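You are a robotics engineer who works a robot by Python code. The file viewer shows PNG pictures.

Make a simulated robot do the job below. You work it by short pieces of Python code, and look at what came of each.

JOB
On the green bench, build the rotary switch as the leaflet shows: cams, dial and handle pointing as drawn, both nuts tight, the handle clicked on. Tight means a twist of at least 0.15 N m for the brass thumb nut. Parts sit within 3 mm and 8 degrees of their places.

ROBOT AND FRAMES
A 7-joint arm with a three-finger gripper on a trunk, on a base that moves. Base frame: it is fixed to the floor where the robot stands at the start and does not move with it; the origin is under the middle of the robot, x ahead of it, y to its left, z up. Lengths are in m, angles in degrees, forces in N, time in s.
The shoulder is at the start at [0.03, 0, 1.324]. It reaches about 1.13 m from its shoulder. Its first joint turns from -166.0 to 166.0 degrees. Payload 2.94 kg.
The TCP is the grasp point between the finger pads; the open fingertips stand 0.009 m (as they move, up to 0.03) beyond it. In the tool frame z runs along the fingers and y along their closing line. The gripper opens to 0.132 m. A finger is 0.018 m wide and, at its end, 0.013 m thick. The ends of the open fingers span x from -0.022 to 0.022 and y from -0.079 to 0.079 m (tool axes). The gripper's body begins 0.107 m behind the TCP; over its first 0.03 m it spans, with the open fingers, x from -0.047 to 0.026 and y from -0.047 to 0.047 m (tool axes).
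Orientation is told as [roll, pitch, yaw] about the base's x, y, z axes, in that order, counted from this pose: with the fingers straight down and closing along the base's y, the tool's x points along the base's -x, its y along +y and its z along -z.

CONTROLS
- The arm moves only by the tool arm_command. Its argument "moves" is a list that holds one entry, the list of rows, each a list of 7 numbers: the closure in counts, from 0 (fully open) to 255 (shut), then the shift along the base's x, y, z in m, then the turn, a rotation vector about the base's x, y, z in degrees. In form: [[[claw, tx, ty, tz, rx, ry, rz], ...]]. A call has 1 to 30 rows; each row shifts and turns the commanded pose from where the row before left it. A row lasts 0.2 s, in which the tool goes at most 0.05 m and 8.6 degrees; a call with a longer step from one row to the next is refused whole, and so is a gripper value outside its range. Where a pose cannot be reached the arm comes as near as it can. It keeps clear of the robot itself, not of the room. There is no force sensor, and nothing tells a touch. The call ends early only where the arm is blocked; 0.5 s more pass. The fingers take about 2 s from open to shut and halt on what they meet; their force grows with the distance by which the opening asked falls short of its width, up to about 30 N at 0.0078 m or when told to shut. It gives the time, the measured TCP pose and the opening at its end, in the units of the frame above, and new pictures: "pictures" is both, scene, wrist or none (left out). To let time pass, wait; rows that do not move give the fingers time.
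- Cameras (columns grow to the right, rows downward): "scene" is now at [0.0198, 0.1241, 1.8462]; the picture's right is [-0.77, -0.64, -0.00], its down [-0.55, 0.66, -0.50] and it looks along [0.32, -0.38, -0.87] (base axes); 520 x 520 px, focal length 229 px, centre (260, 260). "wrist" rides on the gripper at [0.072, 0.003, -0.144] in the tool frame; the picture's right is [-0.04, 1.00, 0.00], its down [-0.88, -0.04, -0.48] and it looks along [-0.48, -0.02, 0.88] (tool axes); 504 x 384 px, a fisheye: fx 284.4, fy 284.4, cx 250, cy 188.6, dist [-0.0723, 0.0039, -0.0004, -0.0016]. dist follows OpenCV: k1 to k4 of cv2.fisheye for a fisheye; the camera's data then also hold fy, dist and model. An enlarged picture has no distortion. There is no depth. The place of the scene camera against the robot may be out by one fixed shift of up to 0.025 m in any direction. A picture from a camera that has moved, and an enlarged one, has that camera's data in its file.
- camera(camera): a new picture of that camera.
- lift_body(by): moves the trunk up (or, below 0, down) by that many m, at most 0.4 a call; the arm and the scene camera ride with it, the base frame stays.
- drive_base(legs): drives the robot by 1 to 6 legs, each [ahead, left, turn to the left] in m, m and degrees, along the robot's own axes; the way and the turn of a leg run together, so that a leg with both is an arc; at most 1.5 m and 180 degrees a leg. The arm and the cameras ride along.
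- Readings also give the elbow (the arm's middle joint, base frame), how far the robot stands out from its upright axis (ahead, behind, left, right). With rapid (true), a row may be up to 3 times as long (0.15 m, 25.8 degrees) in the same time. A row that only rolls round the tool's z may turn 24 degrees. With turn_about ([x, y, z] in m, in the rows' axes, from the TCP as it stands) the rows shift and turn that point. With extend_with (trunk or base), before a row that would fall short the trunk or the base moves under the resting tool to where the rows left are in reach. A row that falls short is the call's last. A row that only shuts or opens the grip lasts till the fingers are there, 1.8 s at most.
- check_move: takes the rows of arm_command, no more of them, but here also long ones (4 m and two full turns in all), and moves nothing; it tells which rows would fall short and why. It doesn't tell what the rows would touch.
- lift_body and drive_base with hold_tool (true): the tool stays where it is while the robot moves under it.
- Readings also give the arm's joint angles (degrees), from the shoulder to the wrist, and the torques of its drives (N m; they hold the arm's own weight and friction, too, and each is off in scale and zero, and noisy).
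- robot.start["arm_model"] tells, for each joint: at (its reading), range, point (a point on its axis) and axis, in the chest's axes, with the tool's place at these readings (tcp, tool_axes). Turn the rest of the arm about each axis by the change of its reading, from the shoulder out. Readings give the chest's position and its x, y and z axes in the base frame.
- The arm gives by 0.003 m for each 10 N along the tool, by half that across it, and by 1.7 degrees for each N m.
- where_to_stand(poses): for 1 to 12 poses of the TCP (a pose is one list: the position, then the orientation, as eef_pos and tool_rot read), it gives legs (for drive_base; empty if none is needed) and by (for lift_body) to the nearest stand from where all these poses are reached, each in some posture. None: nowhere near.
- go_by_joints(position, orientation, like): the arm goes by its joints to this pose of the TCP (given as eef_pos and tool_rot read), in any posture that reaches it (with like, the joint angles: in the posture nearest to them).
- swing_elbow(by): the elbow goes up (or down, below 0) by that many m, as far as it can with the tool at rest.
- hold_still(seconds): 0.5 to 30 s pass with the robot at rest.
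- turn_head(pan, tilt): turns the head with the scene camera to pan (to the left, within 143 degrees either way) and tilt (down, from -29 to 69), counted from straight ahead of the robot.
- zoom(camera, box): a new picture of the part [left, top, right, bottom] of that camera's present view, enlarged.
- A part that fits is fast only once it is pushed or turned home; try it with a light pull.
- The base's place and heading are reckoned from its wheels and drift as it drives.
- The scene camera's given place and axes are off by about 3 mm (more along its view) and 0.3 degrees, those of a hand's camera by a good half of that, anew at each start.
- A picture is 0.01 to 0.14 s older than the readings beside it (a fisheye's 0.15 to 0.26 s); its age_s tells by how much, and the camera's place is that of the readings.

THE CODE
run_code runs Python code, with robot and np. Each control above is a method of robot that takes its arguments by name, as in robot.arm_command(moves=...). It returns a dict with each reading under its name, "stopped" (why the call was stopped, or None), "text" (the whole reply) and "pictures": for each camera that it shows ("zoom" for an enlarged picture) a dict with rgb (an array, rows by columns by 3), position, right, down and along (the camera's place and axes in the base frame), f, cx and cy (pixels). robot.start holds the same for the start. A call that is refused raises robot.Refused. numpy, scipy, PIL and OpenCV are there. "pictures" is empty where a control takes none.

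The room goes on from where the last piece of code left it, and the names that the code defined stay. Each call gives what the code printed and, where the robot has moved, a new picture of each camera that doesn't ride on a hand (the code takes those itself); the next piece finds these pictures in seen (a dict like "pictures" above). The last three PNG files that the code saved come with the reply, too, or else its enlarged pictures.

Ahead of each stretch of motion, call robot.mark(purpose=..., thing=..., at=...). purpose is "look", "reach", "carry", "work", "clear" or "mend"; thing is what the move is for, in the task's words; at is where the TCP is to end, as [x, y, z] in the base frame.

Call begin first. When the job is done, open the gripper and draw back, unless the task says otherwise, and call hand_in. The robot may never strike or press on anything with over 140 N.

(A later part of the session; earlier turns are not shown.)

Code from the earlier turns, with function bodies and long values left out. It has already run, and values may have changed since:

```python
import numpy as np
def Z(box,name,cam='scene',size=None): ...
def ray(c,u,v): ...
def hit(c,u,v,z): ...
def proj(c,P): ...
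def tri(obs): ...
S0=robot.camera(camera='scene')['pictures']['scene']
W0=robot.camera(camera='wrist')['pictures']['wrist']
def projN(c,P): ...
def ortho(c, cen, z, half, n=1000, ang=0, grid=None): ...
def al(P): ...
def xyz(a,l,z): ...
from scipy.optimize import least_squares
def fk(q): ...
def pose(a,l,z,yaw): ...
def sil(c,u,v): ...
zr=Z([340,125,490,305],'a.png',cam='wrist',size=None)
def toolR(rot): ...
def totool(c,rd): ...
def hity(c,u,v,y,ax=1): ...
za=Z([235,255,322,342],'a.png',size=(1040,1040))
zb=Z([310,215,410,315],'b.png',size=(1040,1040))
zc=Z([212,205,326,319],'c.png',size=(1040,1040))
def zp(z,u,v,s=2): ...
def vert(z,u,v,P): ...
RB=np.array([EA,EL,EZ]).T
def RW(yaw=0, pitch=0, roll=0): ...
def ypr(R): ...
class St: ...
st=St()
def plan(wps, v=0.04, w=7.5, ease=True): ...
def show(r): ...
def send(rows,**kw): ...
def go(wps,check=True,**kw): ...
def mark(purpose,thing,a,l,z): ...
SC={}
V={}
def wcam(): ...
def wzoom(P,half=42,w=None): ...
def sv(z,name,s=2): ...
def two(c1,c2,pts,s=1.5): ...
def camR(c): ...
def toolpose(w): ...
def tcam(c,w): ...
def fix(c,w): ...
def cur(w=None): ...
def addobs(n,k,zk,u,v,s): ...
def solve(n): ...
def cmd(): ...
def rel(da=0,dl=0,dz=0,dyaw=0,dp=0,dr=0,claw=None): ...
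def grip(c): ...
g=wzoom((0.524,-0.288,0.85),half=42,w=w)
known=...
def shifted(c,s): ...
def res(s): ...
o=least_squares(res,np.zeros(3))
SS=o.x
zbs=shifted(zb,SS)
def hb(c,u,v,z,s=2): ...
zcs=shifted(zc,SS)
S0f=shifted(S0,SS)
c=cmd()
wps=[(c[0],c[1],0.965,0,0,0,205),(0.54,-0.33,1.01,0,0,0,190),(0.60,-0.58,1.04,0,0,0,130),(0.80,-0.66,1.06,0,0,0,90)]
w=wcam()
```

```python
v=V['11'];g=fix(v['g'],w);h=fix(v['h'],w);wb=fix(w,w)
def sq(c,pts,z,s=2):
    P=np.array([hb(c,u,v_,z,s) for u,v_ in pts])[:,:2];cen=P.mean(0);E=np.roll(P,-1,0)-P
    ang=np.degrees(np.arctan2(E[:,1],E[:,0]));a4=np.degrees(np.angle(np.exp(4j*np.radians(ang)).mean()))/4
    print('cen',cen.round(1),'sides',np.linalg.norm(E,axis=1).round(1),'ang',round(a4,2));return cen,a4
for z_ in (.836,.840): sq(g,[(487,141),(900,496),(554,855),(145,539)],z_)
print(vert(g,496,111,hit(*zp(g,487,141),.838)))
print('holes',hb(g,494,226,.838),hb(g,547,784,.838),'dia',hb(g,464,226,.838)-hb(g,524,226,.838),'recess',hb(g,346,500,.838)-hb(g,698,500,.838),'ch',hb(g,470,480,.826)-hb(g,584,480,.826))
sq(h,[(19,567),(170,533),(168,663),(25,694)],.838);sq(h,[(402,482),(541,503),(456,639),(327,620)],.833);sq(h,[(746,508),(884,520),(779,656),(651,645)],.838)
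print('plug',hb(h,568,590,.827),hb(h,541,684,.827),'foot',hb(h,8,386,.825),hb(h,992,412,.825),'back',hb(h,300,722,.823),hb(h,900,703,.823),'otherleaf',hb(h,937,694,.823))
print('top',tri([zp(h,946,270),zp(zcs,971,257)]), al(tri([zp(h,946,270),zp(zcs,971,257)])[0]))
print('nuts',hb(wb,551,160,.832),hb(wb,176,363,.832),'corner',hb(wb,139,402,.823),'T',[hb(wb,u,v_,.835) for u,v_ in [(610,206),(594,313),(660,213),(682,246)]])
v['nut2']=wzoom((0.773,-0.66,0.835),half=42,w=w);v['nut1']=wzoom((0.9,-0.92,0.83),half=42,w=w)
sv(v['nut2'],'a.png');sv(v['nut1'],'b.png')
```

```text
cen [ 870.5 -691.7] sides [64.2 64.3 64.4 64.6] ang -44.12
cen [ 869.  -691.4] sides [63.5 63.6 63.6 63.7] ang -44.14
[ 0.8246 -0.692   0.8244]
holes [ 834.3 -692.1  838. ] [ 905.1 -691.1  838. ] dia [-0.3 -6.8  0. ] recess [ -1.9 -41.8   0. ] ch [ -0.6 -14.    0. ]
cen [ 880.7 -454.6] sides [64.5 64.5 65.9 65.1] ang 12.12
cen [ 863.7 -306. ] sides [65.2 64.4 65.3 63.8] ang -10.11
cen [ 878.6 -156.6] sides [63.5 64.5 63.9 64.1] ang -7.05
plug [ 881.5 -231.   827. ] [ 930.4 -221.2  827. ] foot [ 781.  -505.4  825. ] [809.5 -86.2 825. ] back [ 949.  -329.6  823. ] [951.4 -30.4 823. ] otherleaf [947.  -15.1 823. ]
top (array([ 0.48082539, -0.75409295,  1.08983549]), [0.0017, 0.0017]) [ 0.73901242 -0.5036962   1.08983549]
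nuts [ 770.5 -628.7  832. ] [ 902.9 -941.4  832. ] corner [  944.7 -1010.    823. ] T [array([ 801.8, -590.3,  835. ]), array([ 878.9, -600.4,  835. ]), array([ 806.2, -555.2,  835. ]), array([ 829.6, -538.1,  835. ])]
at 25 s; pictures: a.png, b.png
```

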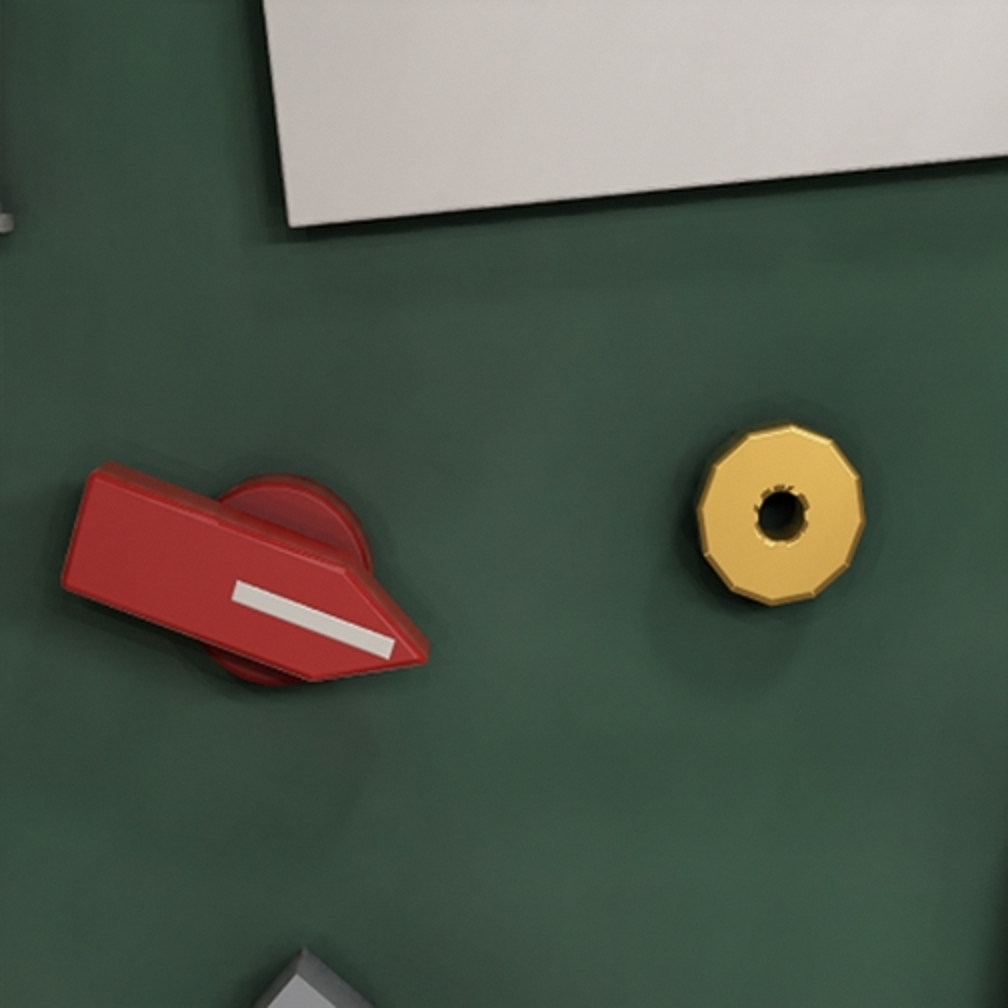

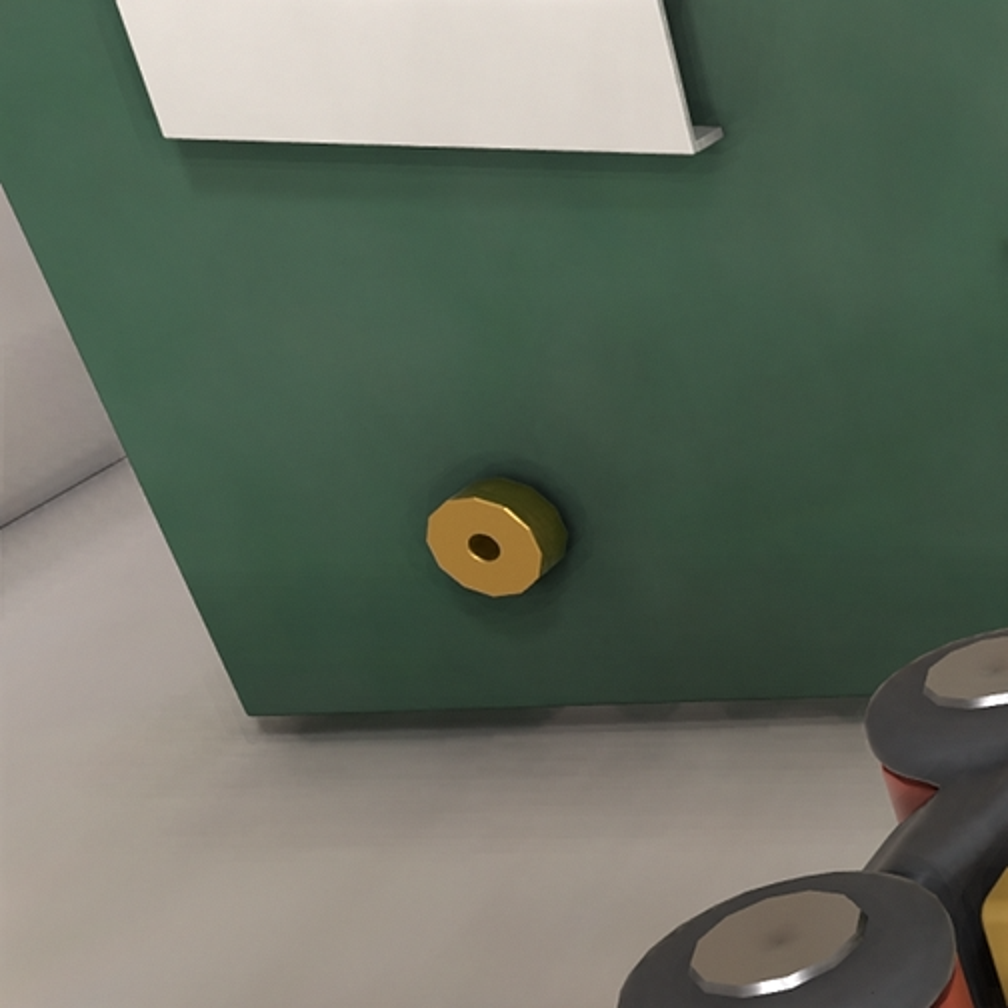

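```python
f=robot.zoom(camera='wrist',box=[300,110,384,194])['pictures']['zoom'];sv(f,'a.png')
for op,c,ww,u,v_,s in [(132.2,zr,W0,133,112,1),(84.4,w,w,708,292,2),(39.9,V['2']['f'],V['2']['w'],903,241,2),(30.5,V['3']['f'],V['3']['w'],945,370,2),(8,V['4']['f'],V['4']['w'],766,384,2)]:
    t=tcam(fix(c,ww),ww)
    print(op,[(lambda P:(round(P[1]-op/2,1),round(P[2],1)))(hity(*zp(t,u,v_,s),x,0)*1000) for x in (0.021,0.022,0.023,0.024)])
t=tcam(fix(V['4']['f'],V['4']['w']),V['4']['w'])
print('tip at 8',[(hity(*zp(t,u,v_),0.022,0)*1000).round(1) for u,v_ in [(580,284),(630,272),(730,290)]])
```

```text
132.2 [(np.float64(15.3), np.float64(-21.0)), (np.float64(13.8), np.float64(-23.4)), (np.float64(12.2), np.float64(-25.8)), (np.float64(10.6), np.float64(-28.2))]
84.4 [(np.float64(14.0), np.float64(-5.5)), (np.float64(13.0), np.float64(-8.2)), (np.float64(11.9), np.float64(-10.9)), (np.float64(10.8), np.float64(-13.7))]
39.9 [(np.float64(13.9), np.float64(1.4)), (np.float64(13.3), np.float64(-1.5)), (np.float64(12.6), np.float64(-4.3)), (np.float64(12.0), np.float64(-7.2))]
30.5 [(np.float64(14.0), np.float64(1.2)), (np.float64(13.4), np.float64(-1.6)), (np.float64(12.9), np.float64(-4.5)), (np.float64(12.3), np.float64(-7.4))]
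8 [(np.float64(13.0), np.float64(-0.1)), (np.float64(12.7), np.float64(-2.9)), (np.float64(12.4), np.float64(-5.8)), (np.float64(12.1), np.float64(-8.6))]
tip at 8 [array([22. ,  5.1, 21.2]), array([22. ,  9. , 23.7]), array([22. , 16.2, 18.1])]
at 25 s; pictures: a.png
```

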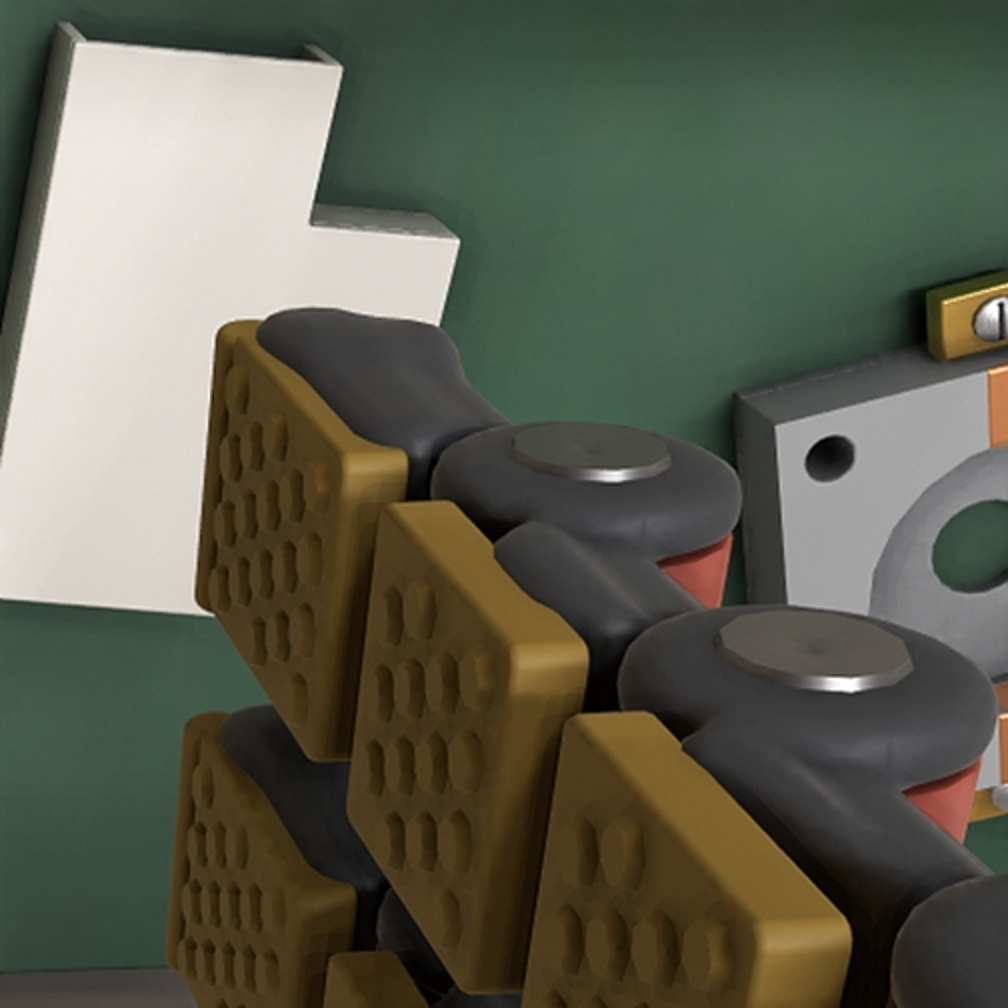

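```python
go([(0.85,-0.685,0.98,-30,0,0,90),(0.8697,-0.6915,0.895,-44.1,0,0,90)],v=0.04)
w=wcam();print(cur(w));g=wzoom((0.87,-0.6915,0.838),half=75,w=w);V['12']=dict(w=w,rd=st.rd,g=g);sv(g,'a.png');sv(w,'b.png')
```

```text
t 27.5 meas [ 868.9 -691.8  894.3] [-44.1  -0.3   0. ] cmd [ 869.7 -691.5  895. ] [-44.1  -0.    0. ] open 0.0844 stopped None
  q [19.0, 51.5, 28.4, 61.1, 0.3, 39.0, 24.7] tq [2.37, -52.06, -17.24, -13.42, 0.31, -0.4, 0.07] chest z 1.322
(array([ 0.87025241, -0.69323023,  0.89306871]), array([-4.41195162e+01, -3.75794343e-01, -3.14362366e-03]))
at 27 s; pictures: scene, a.png, b.png
```

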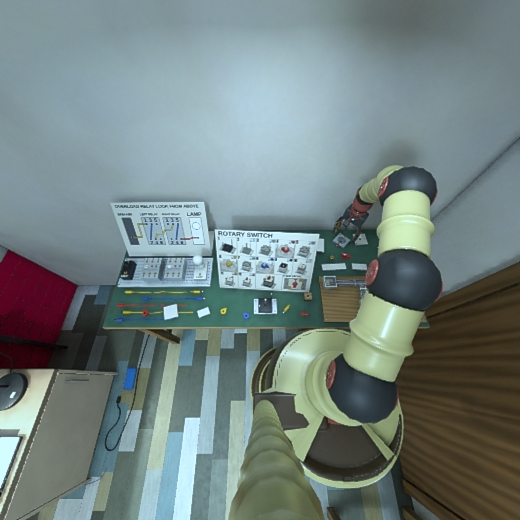

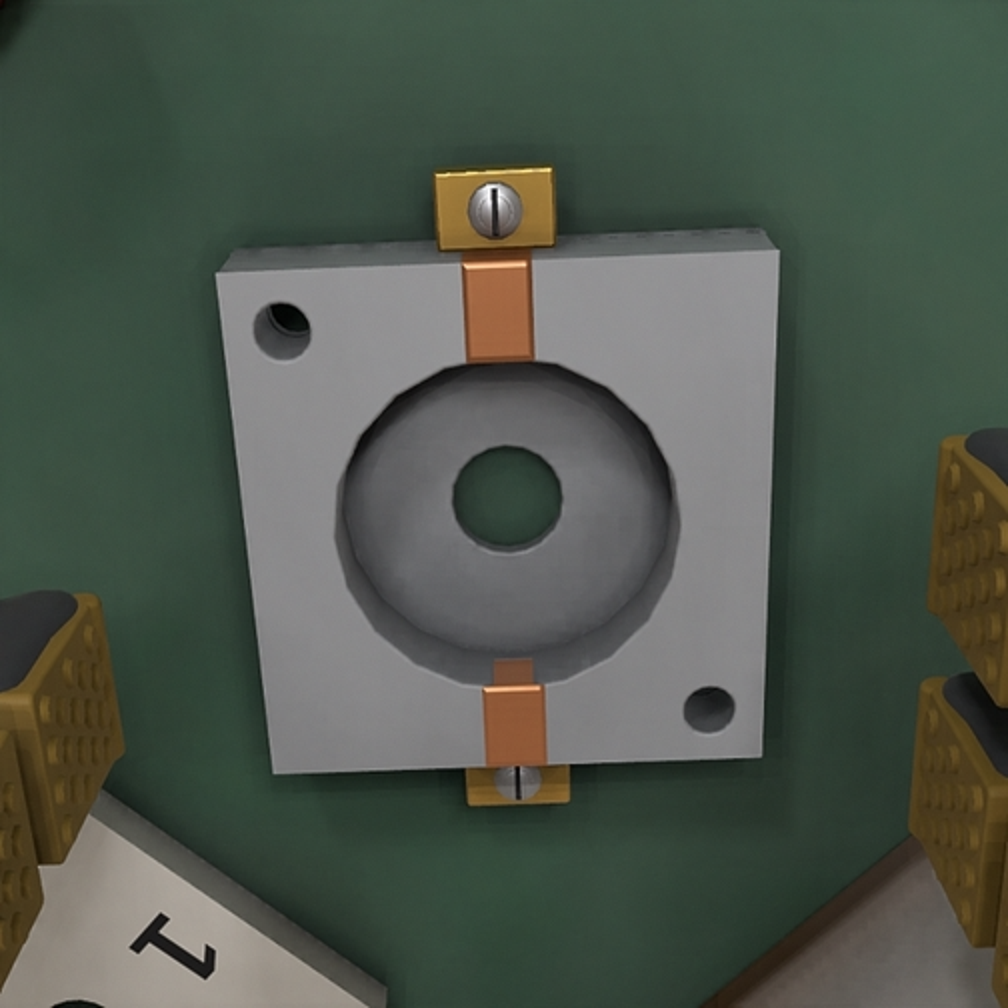

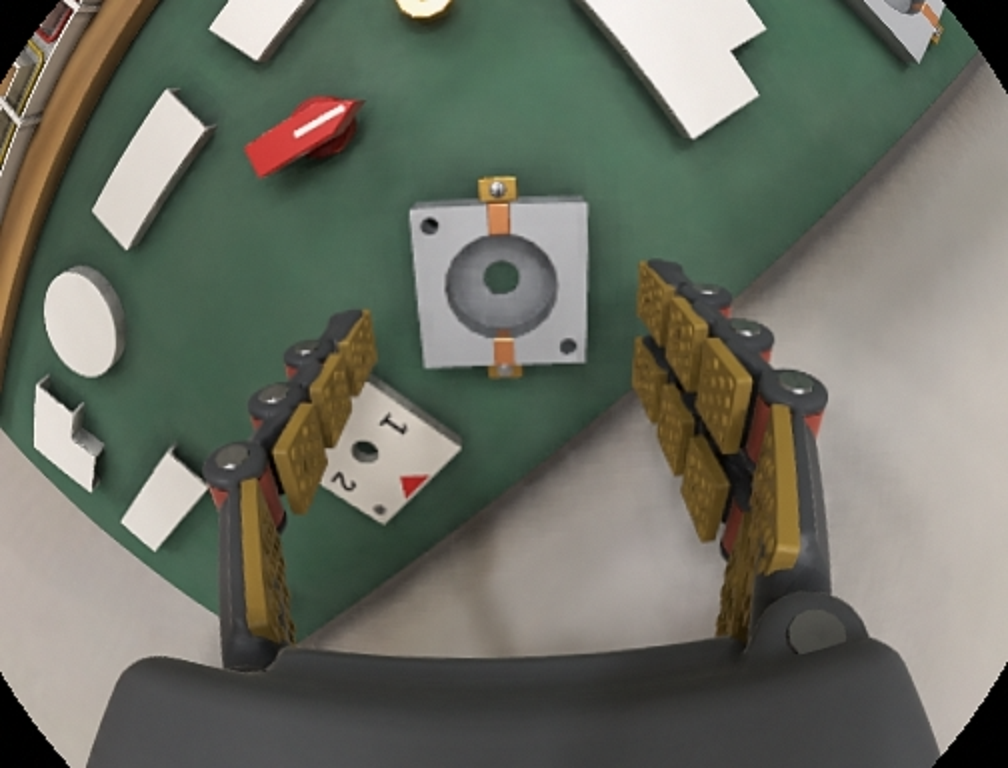

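```python
def fitsq(c,pts,side=0.064,s=2,model=None):
    # pts: corners in order; plane horizontal (bench frame). returns a,l,z,angle
    P0=np.array([al(hit(*zp(c,u,v_,s),0.84)) for u,v_ in pts]);uv=np.array([zp(c,u,v_,s)[1:] for u,v_ in pts])
    e=P0[1]-P0[0];e2=P0[2]-P0[1];sg=np.sign(e[0]*e2[1]-e[1]*e2[0]);h=side/2
    M=np.array([[-h,-h*sg],[h,-h*sg],[h,h*sg],[-h,h*sg]])[:len(pts)]
    def rs(x):
        ca,sa=np.cos(x[3]),np.sin(x[3]);Q=np.c_[M@np.array([[ca,sa],[-sa,ca]])+x[:2],np.full(len(M),x[2])]
        return (projN(c,Q@RB.T)-uv).ravel()
    o=least_squares(rs,np.r_[(P0[0]+P0[2])/2,np.arctan2(e[1],e[0])],x_scale=[1e-3,1e-3,1e-3,1e-2]);x=o.x
    print('square',(x[:3]*1000).round(2),'ang',round((np.degrees(x[3])+45)%90-45,2),'res px',np.abs(o.fun).max().round(2));return x
def intool(P,w): p,R=toolpose(w);return R.T@(RB@np.array(P[:3])-p)*1000
x=fitsq(fix(g,w),[(216,273),(779,250),(762,757),(273,774)]);print(intool(x,w))
```

```text
square [ 868.48 -692.52  837.87] ang -44.29 res px 0.3
[ 1.40958442 -0.71879298 55.21050324]
at 27 s; pictures: none, as the robot has not moved
```

```python
rows,F=plan([rel(-0.0014,0.0004,-0.040,dyaw=-0.15,claw=105)],v=0.02);send(rows+[[160,0,0,0,0,0,0]]);st.yaw=F[-1][3]
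w=wcam();print(cur(w));g=wzoom((0.8685,-0.6925,0.838),half=85,w=w);V['13']=dict(w=w,rd=st.rd,g=g);sv(g,'a.png')
```

```text
t 29.7 meas [ 868.6 -691.7  853.8] [-44.1  -0.    0.1] cmd [ 868.3 -691.1  855. ] [-44.25  -0.     0.  ] open 0.0637 stopped None
  q [19.0, 55.4, 28.8, 58.9, 0.3, 36.5, 24.8] tq [2.19, -53.11, -15.99, -11.25, 0.33, -0.26, 0.08] chest z 1.3219
(array([ 0.86828089, -0.69281769,  0.85333839]), array([-44.07765454,   0.08160631,   0.10567628]))
at 30 s; pictures: scene, a.png
```

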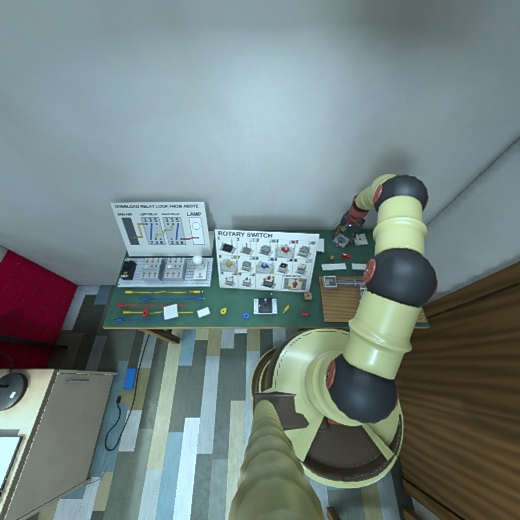

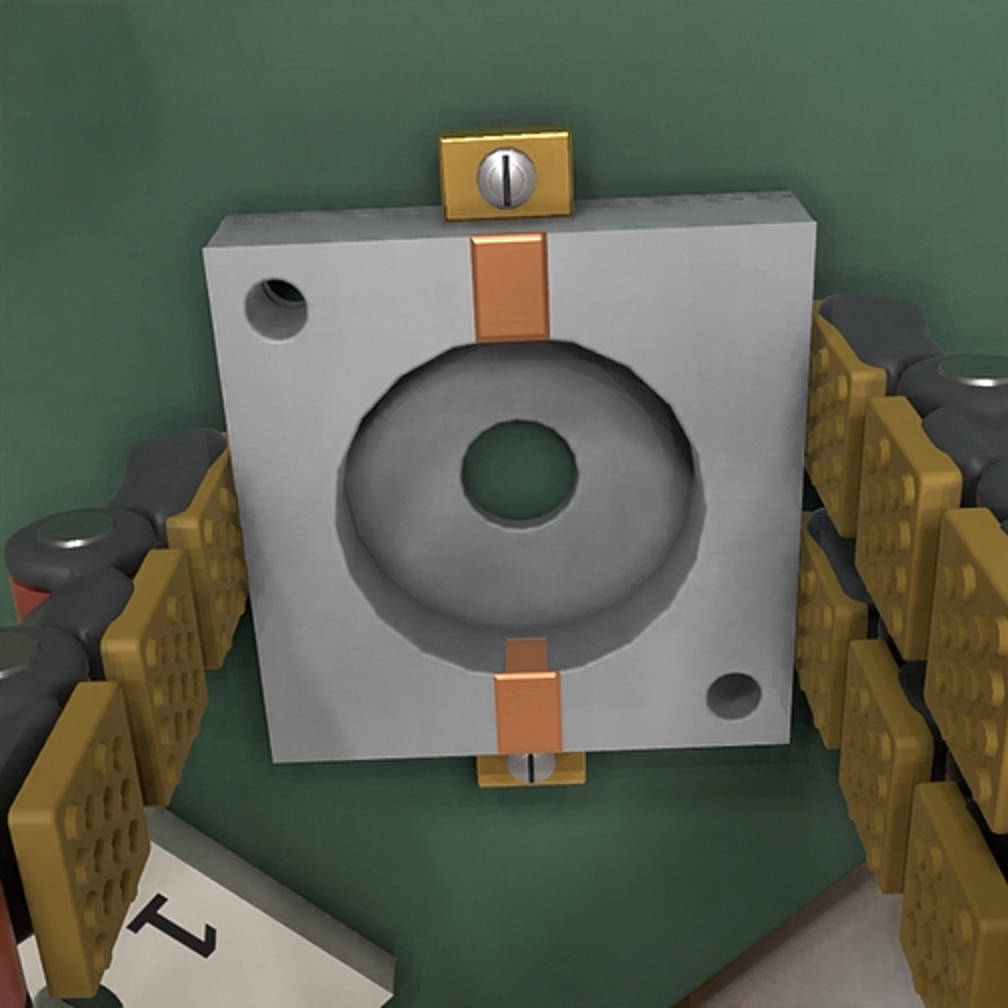

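```python
x=fitsq(fix(g,w),[(203,248),(816,222),(789,743),(273,763)]);print(intool(x,w))
C0=np.array([0.5243,-0.2887])
mark('carry','contact wafer',C0[0],C0[1],0.875)
c=cmd()
go([(c[0]-0.002,c[1],0.90,c[3],0,0,160),(0.76,-0.67,0.97,-55,0,0,160),(0.57,-0.55,1.0,-75,0,0,160),(C0[0],-0.36,1.0,-88,0,0,160),(C0[0],C0[1],0.985,-90.25,0,0,160)],v=0.045);print(st.chk)
w=wcam();print(cur(w));g=wzoom((C0[0],C0[1],0.93),half=100,w=w);V['14']=dict(w=w,rd=st.rd,g=g);sv(g,'a.png')
h=wzoom((C0[0],C0[1]+0.03,0.87),half=55,w=w);V['14']['h']=h;sv(h,'b.png')
```

```text
square [ 867.77 -692.44  838.89] ang -44.09 res px 0.55
[ 0.6487485  -0.10881537 14.44788313]
t 34.3 meas [ 524.4 -288.1  983.9] [-90.   -0.1   0.1] cmd [ 524.3 -288.7  985. ] [-90.25  -0.     0.  ] open 0.0637 stopped None
  q [-29.1, 5.4, 47.5, 114.1, 0.6, 12.7, 118.4] tq [1.38, -25.69, -11.82, -6.92, 0.28, -0.31, 0.11] chest z 1.3229
every row is in reach
(array([ 0.52346006, -0.28924468,  0.98362198]), array([-8.98884728e+01, -9.01979114e-02,  8.50549076e-02]))
at 34 s; pictures: scene, a.png, b.png
```

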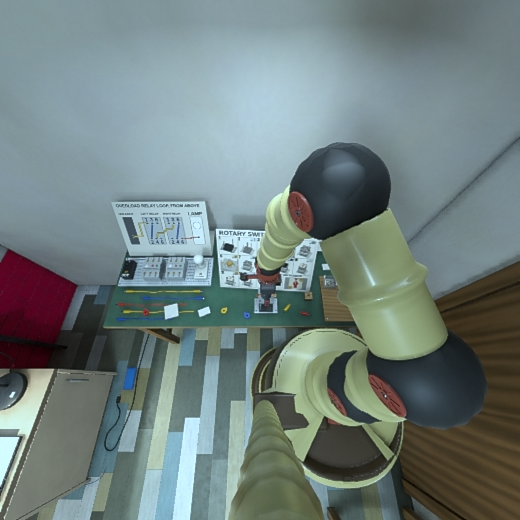

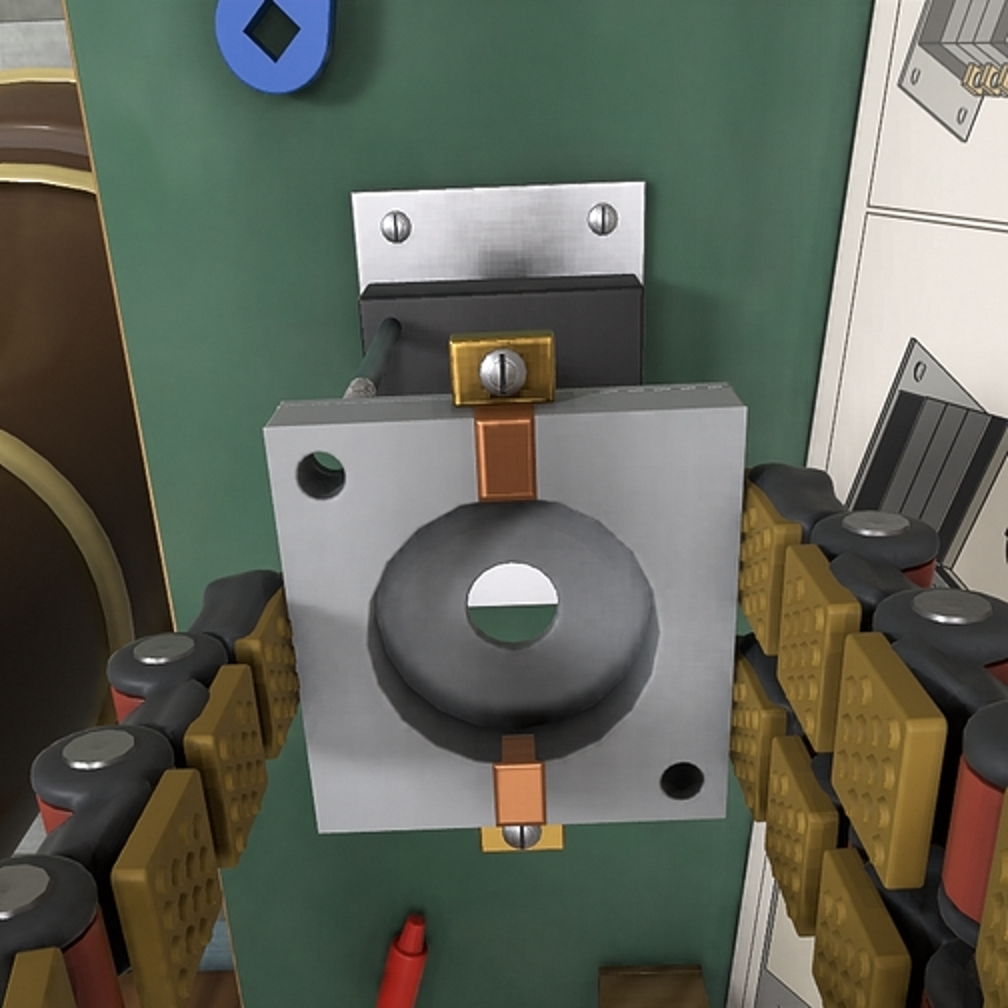

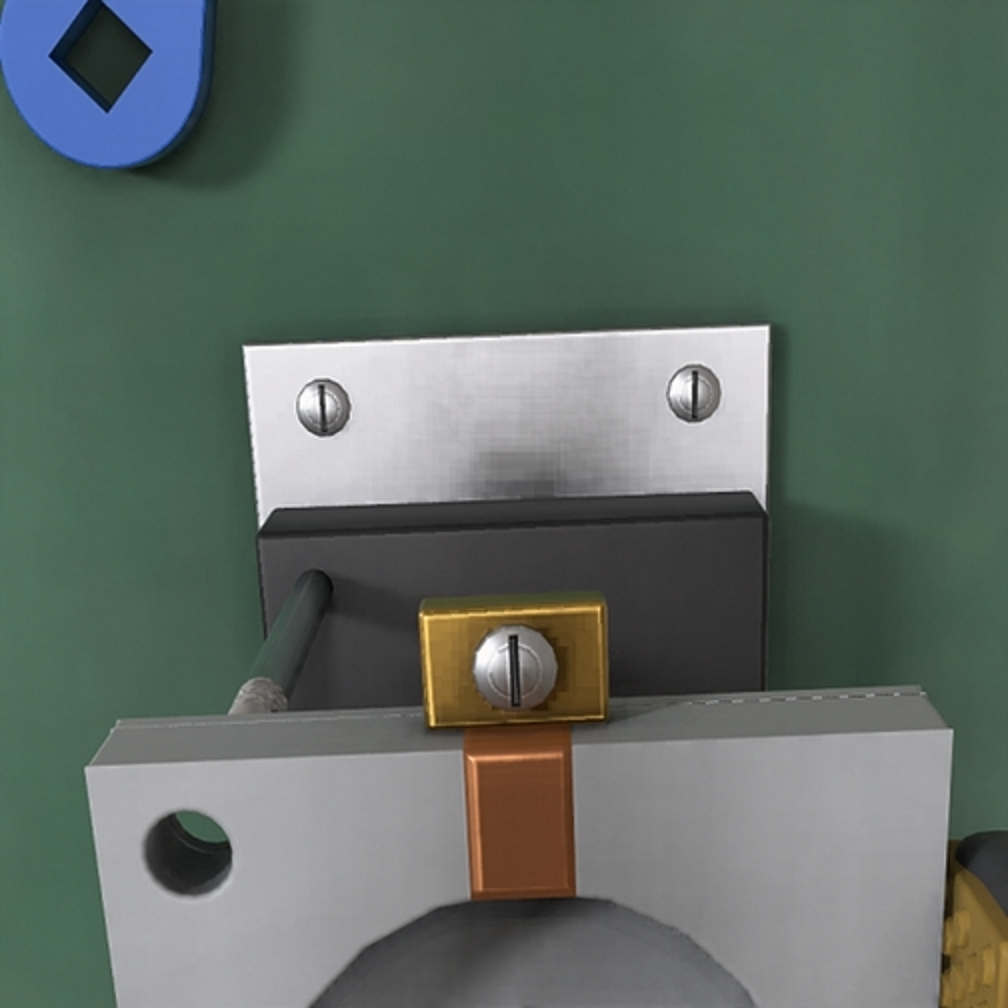

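```python
x=fitsq(fix(g,w),[(263,428),(747,406),(724,817),(318,833)]);print(intool(x,w))
hh=fix(h,w)
def fitpts(c,pts,s=2,x0=None,freez=True):
    # pts: list of (u,v,(da,dl,dz)) model points relative to base-top centre
    uv=np.array([zp(c,u,v_,s)[1:] for u,v_,m in pts]);M=np.array([m for _,_,m in pts],float)/1000
    def rs(x):
        ca,sa=np.cos(x[3]),np.sin(x[3]);Q=np.c_[M[:,:2]@np.array([[ca,sa],[-sa,ca]])+x[:2],M[:,2]+x[2]]
        return np.r_[(projN(c,Q@RB.T)-uv).ravel(),(x[2]-0.8455)*1000*(0.3 if freez else 100)]
    o=least_squares(rs,[C0[0],C0[1],0.8455,0],x_scale=[1e-3,1e-3,1e-3,1e-2]);x=o.x
    print('base',(x[:3]*1000).round(2),'ang',round(np.degrees(x[3]),2),'res',o.fun.round(1));return x
b=fitpts(hh,[(256,537,(-32,32,0)),(769,513,(32,32,0)),(243,346,(-34,52,-20)),(770,324,(34,52,-20))])
print('rod foot',hb(hh,313,588,.8455),'thread start',vert(hh,262,700,RB@np.array([b[0]-.025,b[1]+.025,0])))
print('wafer hole',hb(hh,188,851,x[2]))
```

```text
square [ 523.23 -288.59  968.89] ang 0.09 res px 0.45
[ 0.62697128 -0.24688585 14.73438539]
base [ 522.74 -291.21  845.06] ang -0.01 res [ 0.1 -1.   0.  -0.  -0.6  0.9  0.4  0.1 -0.1]
rod foot [ 497.3 -265.8  845.5] thread start [ 0.4972 -0.2659  0.9072]
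wafer hole [ 498.2 -263.3  968.9]
at 34 s; pictures: none, as the robot has not moved
```

```python
go([rel(-0.0004,-0.0023,-0.026,dyaw=-0.1)],v=0.02)
w=wcam();print(cur(w));h=wzoom((C0[0],C0[1]+0.025,0.89),half=55,w=w);V['15']=dict(w=w,rd=st.rd,h=h);sv(h,'b.png')
```

```text
t 35.4 meas [ 523.2 -289.2  958.8] [-90.4   0.1   0.1] cmd [ 523.9 -291.   959. ] [-90.35  -0.     0.  ] open 0.0637 stopped None
  q [-28.8, 8.5, 49.5, 112.1, 0.4, 9.7, 118.8] tq [1.66, -27.16, -12.16, -5.65, 0.21, -0.47, 0.09] chest z 1.3229
(array([ 0.52285836, -0.29113379,  0.95820853]), array([-9.04633335e+01, -2.34546622e-02,  5.16985677e-02]))
at 35 s; pictures: scene, b.png
```

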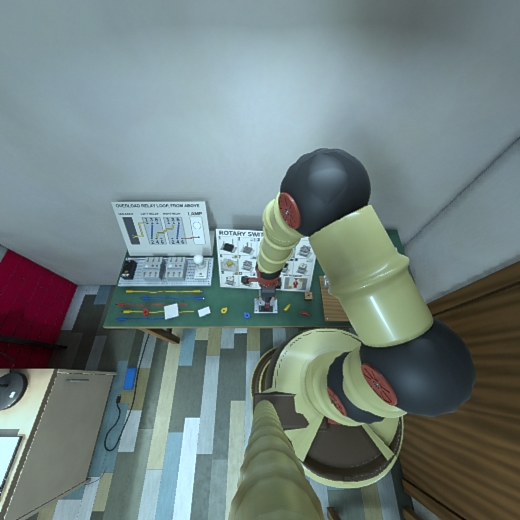

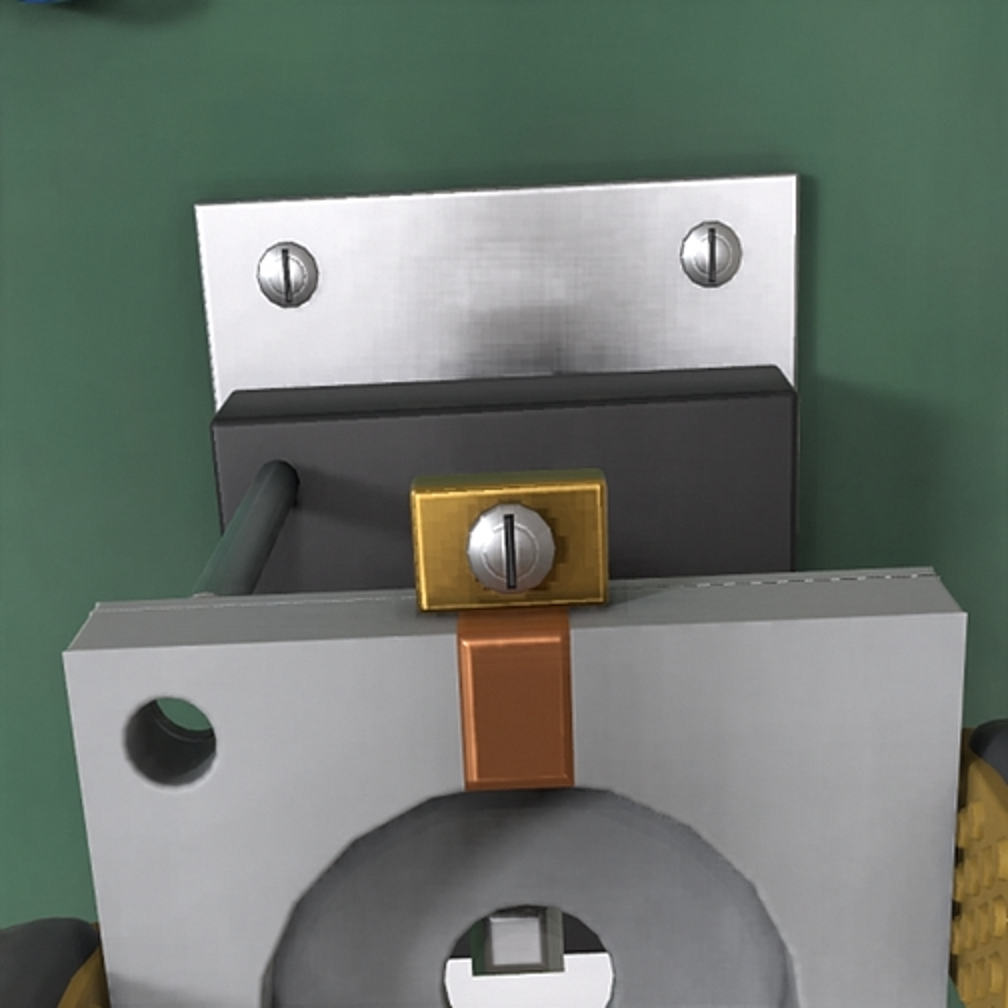

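```python
hh=fix(h,w);p,R=toolpose(w)
Wc=al(p+R@np.array([0.00063,-0.0002,0.0146]));print('wafer',Wc*1000)
b=fitpts(hh,[(211,425,(-32,32,0)),(797,391,(32,32,0)),(195,206,(-34,52,-20)),(799,174,(34,52,-20))])
print('wafer corners',hb(hh,63,653,Wc[2]),hb(hh,967,613,Wc[2]))
print('spindle top',hb(hh,515,941,.925),hb(hh,515,941,.923))
```

```text
wafer [ 522.67668324 -290.49632438  943.60861435]
base [ 522.08 -290.12  845.69] ang -0.02 res [ 0.  -1.4  0.9 -0.  -0.5  1.1 -0.4  0.3  0.1]
wafer corners [ 491.  -258.3  943.6] [ 554.9 -258.7  943.6]
spindle top [ 521.6 -289.   925. ] [ 521.6 -289.8  923. ]
at 35 s; pictures: none, as the robot has not moved
```

```python
go([rel(-0.0006,0.0005,-0.003,dyaw=0.25),rel(-0.0006,0.0005,-0.013,dyaw=0.25)],v=0.004)
w=wcam();print(cur(w));h=wzoom((C0[0],C0[1],0.92),half=90,w=w);V['16']=dict(w=w,rd=st.rd,h=h);sv(h,'b.png')
```

```text
t 37.2 meas [ 523.7 -289.8  944.5] [-89.9  -0.    0. ] cmd [ 523.3 -290.5  946. ] [-90.1  -0.    0. ] open 0.0637 stopped None
  q [-28.8, 10.2, 50.4, 110.8, 0.5, 8.4, 118.2] tq [1.94, -28.67, -10.67, -4.3, 0.16, -0.36, 0.12] chest z 1.3229
(array([ 0.52414007, -0.28948004,  0.94495044]), array([-8.99904478e+01, -7.77455819e-02, -1.03997179e-01]))
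at 37 s; pictures: scene, b.png
```

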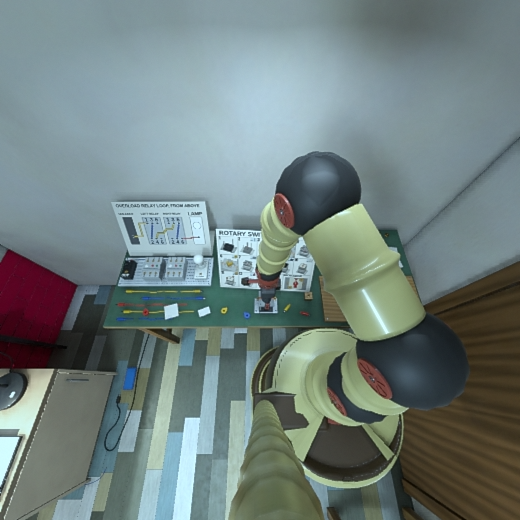

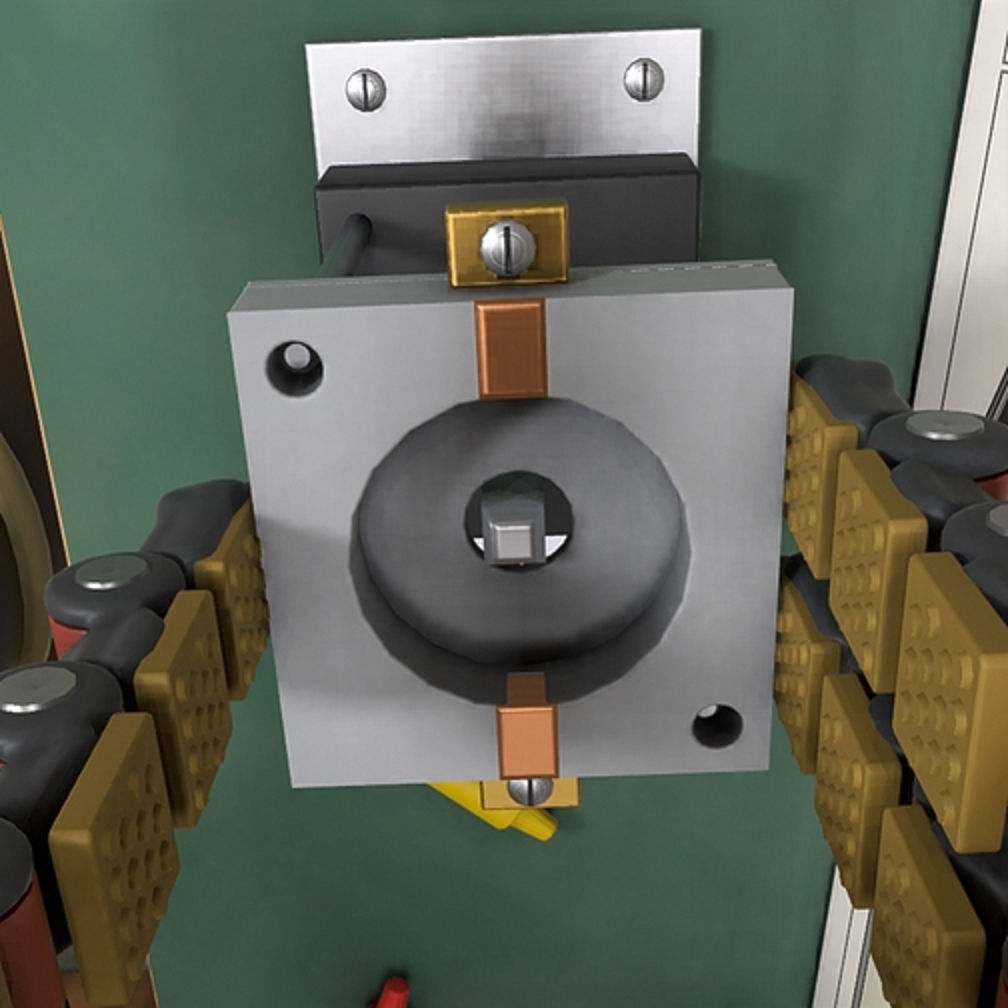

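```python
go([rel(0,0,-0.0712)],v=0.014)
w=wcam();print(cur(w));h=wzoom((C0[0],C0[1],0.86),half=90,w=w);V['17']=dict(w=w,rd=st.rd,h=h);sv(h,'b.png')
```

```text
t 38.9 meas [ 523.6 -289.3  876.7] [-89.9   0.1  -0.1] cmd [ 523.3 -290.5  874.8] [-90.1  -0.    0. ] open 0.0637 stopped None
  q [-29.0, 19.3, 54.2, 104.2, -0.4, 2.1, 119.3] tq [1.34, -24.27, -9.45, -1.64, 0.26, -0.33, 0.03] chest z 1.3231
(array([ 0.52259769, -0.29016438,  0.87759205]), array([-8.99390399e+01,  3.56870798e-02, -7.51028559e-02]))
at 39 s; pictures: scene, b.png
```

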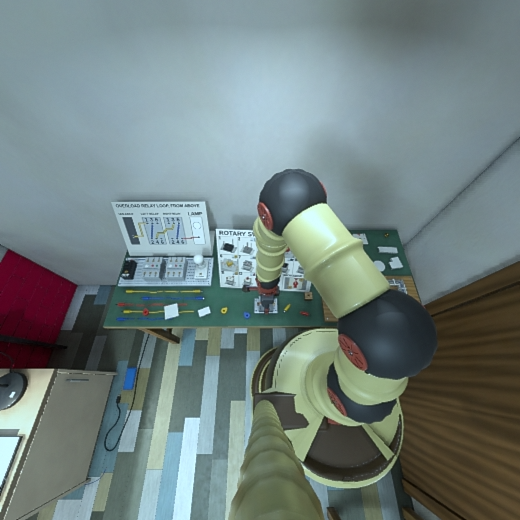

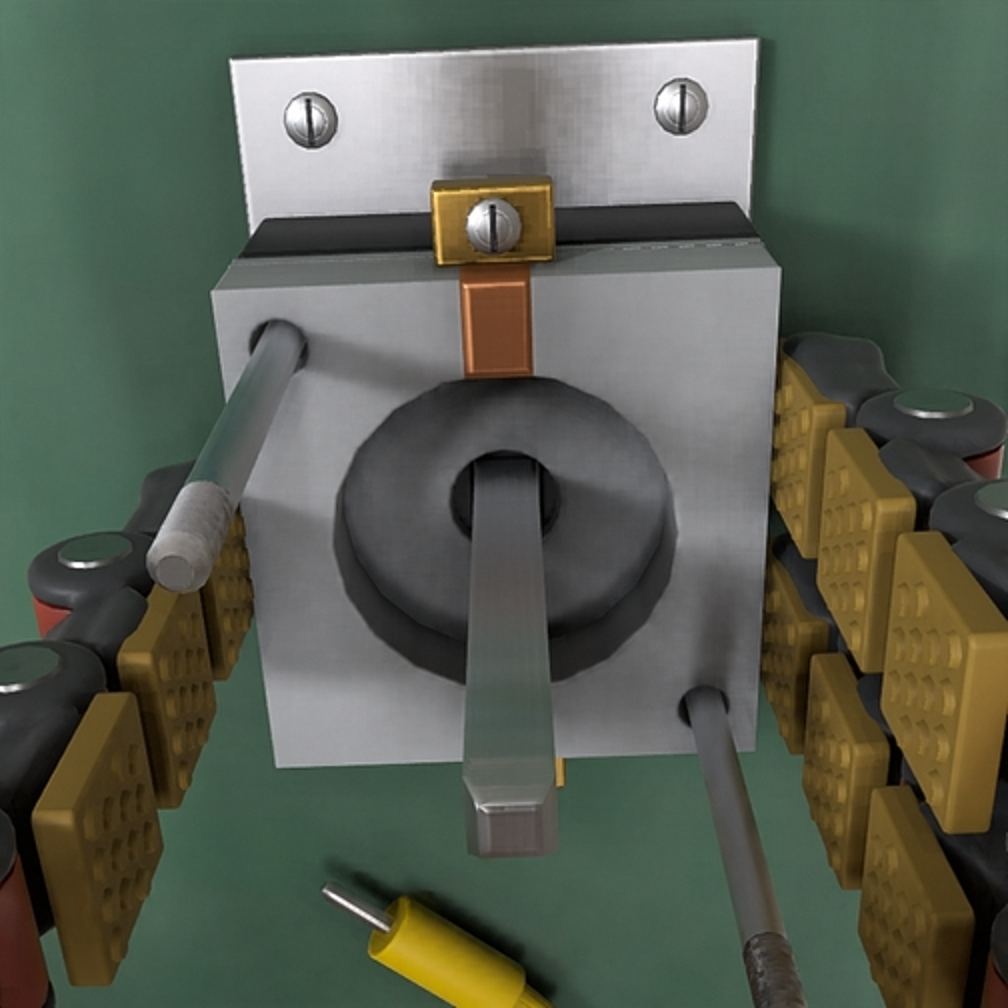

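```python
hh=fix(h,w)
x=fitsq(hh,[(211,291),(781,267),(755,751),(276,768)])
print('bottom edges',vert(hh,236,259,hit(*zp(hh,211,291),x[2])),vert(hh,262,219,hit(*zp(hh,211,291),x[2])),vert(hh,737,202,hit(*zp(hh,781,267),x[2])))
print('spindle top',vert(hh,511,831,RB@x[:3]),'rod top',vert(hh,174,572,RB@(x[:3]+[-.025,.025,0])))
print('plate',hb(hh,229,59,.826),hb(hh,760,38,.826))
z=robot.zoom(camera='scene',box=[125,290,169,334])['pictures']['zoom'];sv(z,'a.png');SC['red2']=z
sv(SC['yb'],'b.png')
```

```text
square [ 522.33 -289.59  863.11] ang 0.01 res px 0.25
bottom edges [ 0.4906 -0.2578  0.8472] [ 0.4905 -0.2577  0.8245] [ 0.5546 -0.2573  0.8282]
spindle top [ 0.5225 -0.2896  0.9235] rod top [ 0.4971 -0.2645  0.9226]
plate [ 488.9 -237.1  826. ] [ 557.  -237.5  826. ]
at 39 s; pictures: a.png, b.png
```

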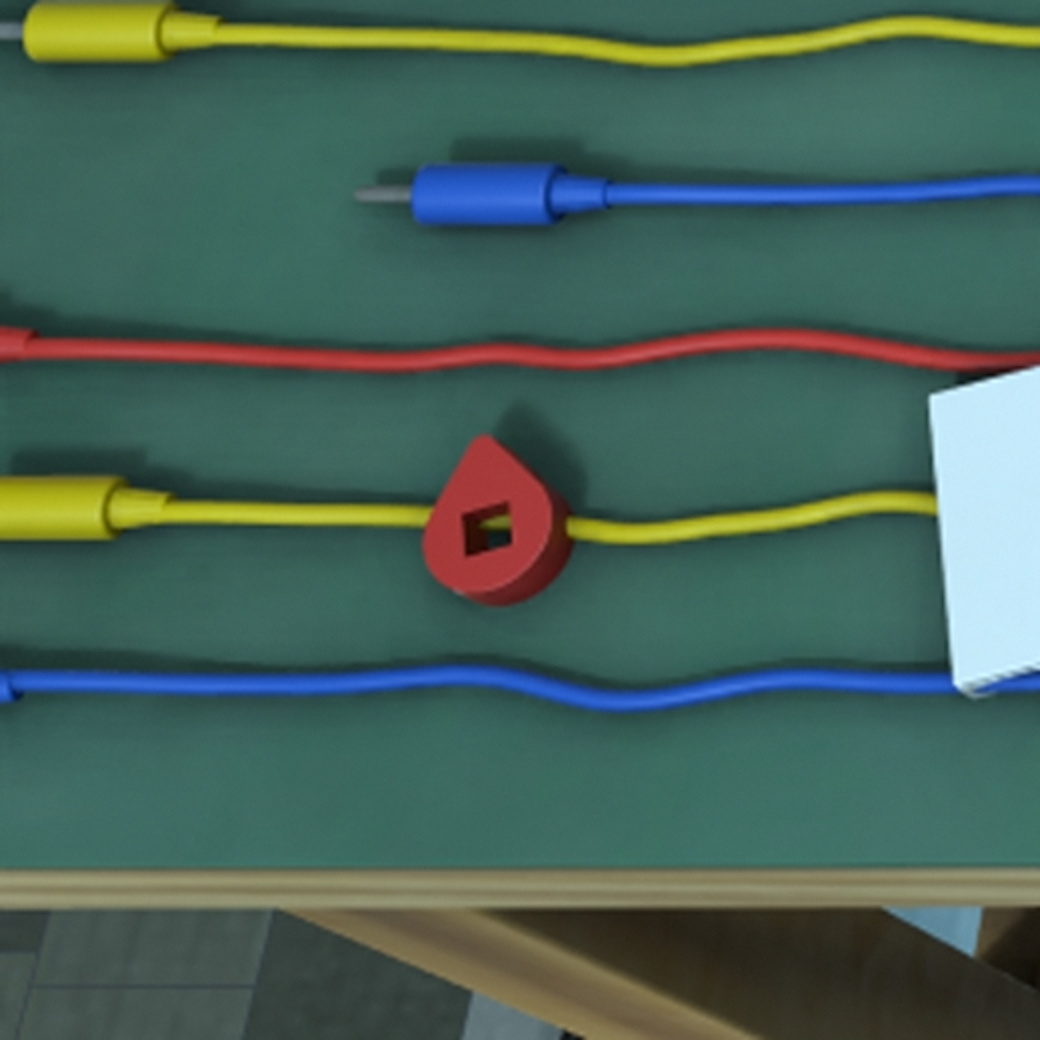

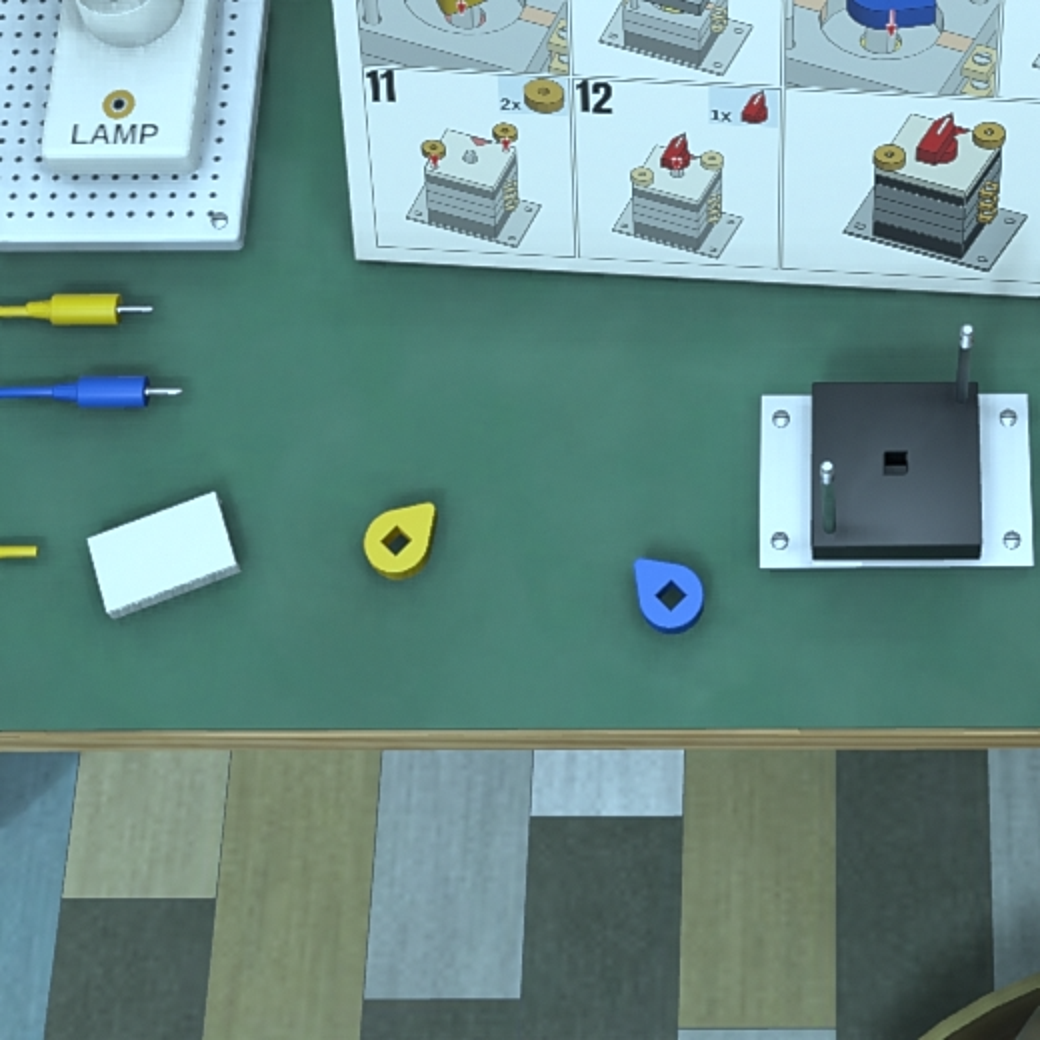

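```python
zs=shifted(SC['red2'],SS);print(hb(zs,487,529,.838),hb(zs,484,434,.843))
ys=shifted(SC['yb'],SS);print('yellow',hb(ys,396,540,.834),hb(ys,433,503,.834),'blue',hb(ys,671,595,.834),hb(ys,636,559,.834))
mark('clear','contact wafer',C0[0],C0[1],0.97)
grip(108)
c=cmd()
mark('reach','red cam',0.482,0.262,0.86)
go([(c[0],c[1],0.955,c[3],0,0,108),(0.515,-0.25,0.995,-84,0,0,115),(0.48,0.0,1.0,-35,0,0,150),(0.46,0.19,0.97,5,0,0,170)],v=0.045);print(st.chk)
w=wcam();print(cur(w));g=wzoom((0.482,0.262,0.835),half=42,w=w);V['18']=dict(w=w,rd=st.rd,g=g);sv(g,'a.png');sv(w,'b.png')
z=robot.zoom(camera='scene',box=[235,270,295,330])['pictures']['zoom'];sv(z,'c.png')
```

```text
[489.  249.9 838. ] [505.9 252.2 843. ]
yellow [497.9 -99.3 834. ] [ 512.2 -112.3  834. ] blue [ 476.7 -204.1  834. ] [ 490.4 -190.5  834. ]
t 40.0 meas [ 523.6 -290.5  875.1] [-89.9   0.1  -0.1] cmd [ 523.3 -290.5  874.8] [-90.1  -0.    0. ] open 0.0761 stopped None
  q [-29.0, 19.5, 54.6, 103.9, -0.7, 1.9, 119.6] tq [1.69, -29.12, -11.02, -3.03, 0.26, -0.24, 0.16] chest z 1.3228
t 43.8 meas [458.3 191.4 970. ] [ 4.8 -0.3 -0.1] cmd [460. 190. 970.] [ 5. -0.  0.] open 0.045 stopped None
  q [-69.0, 44.2, 27.6, 64.9, 0.2, 43.2, 63.9] tq [1.69, -52.17, -17.07, -14.83, 0.34, -0.47, 0.06] chest z 1.3216
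every row is in reach
(array([0.45930218, 0.18963762, 0.9689278 ]), array([ 4.82132589, -0.33712299, -0.15498213]))
at 44 s; pictures: scene, a.png, b.png, c.png
```

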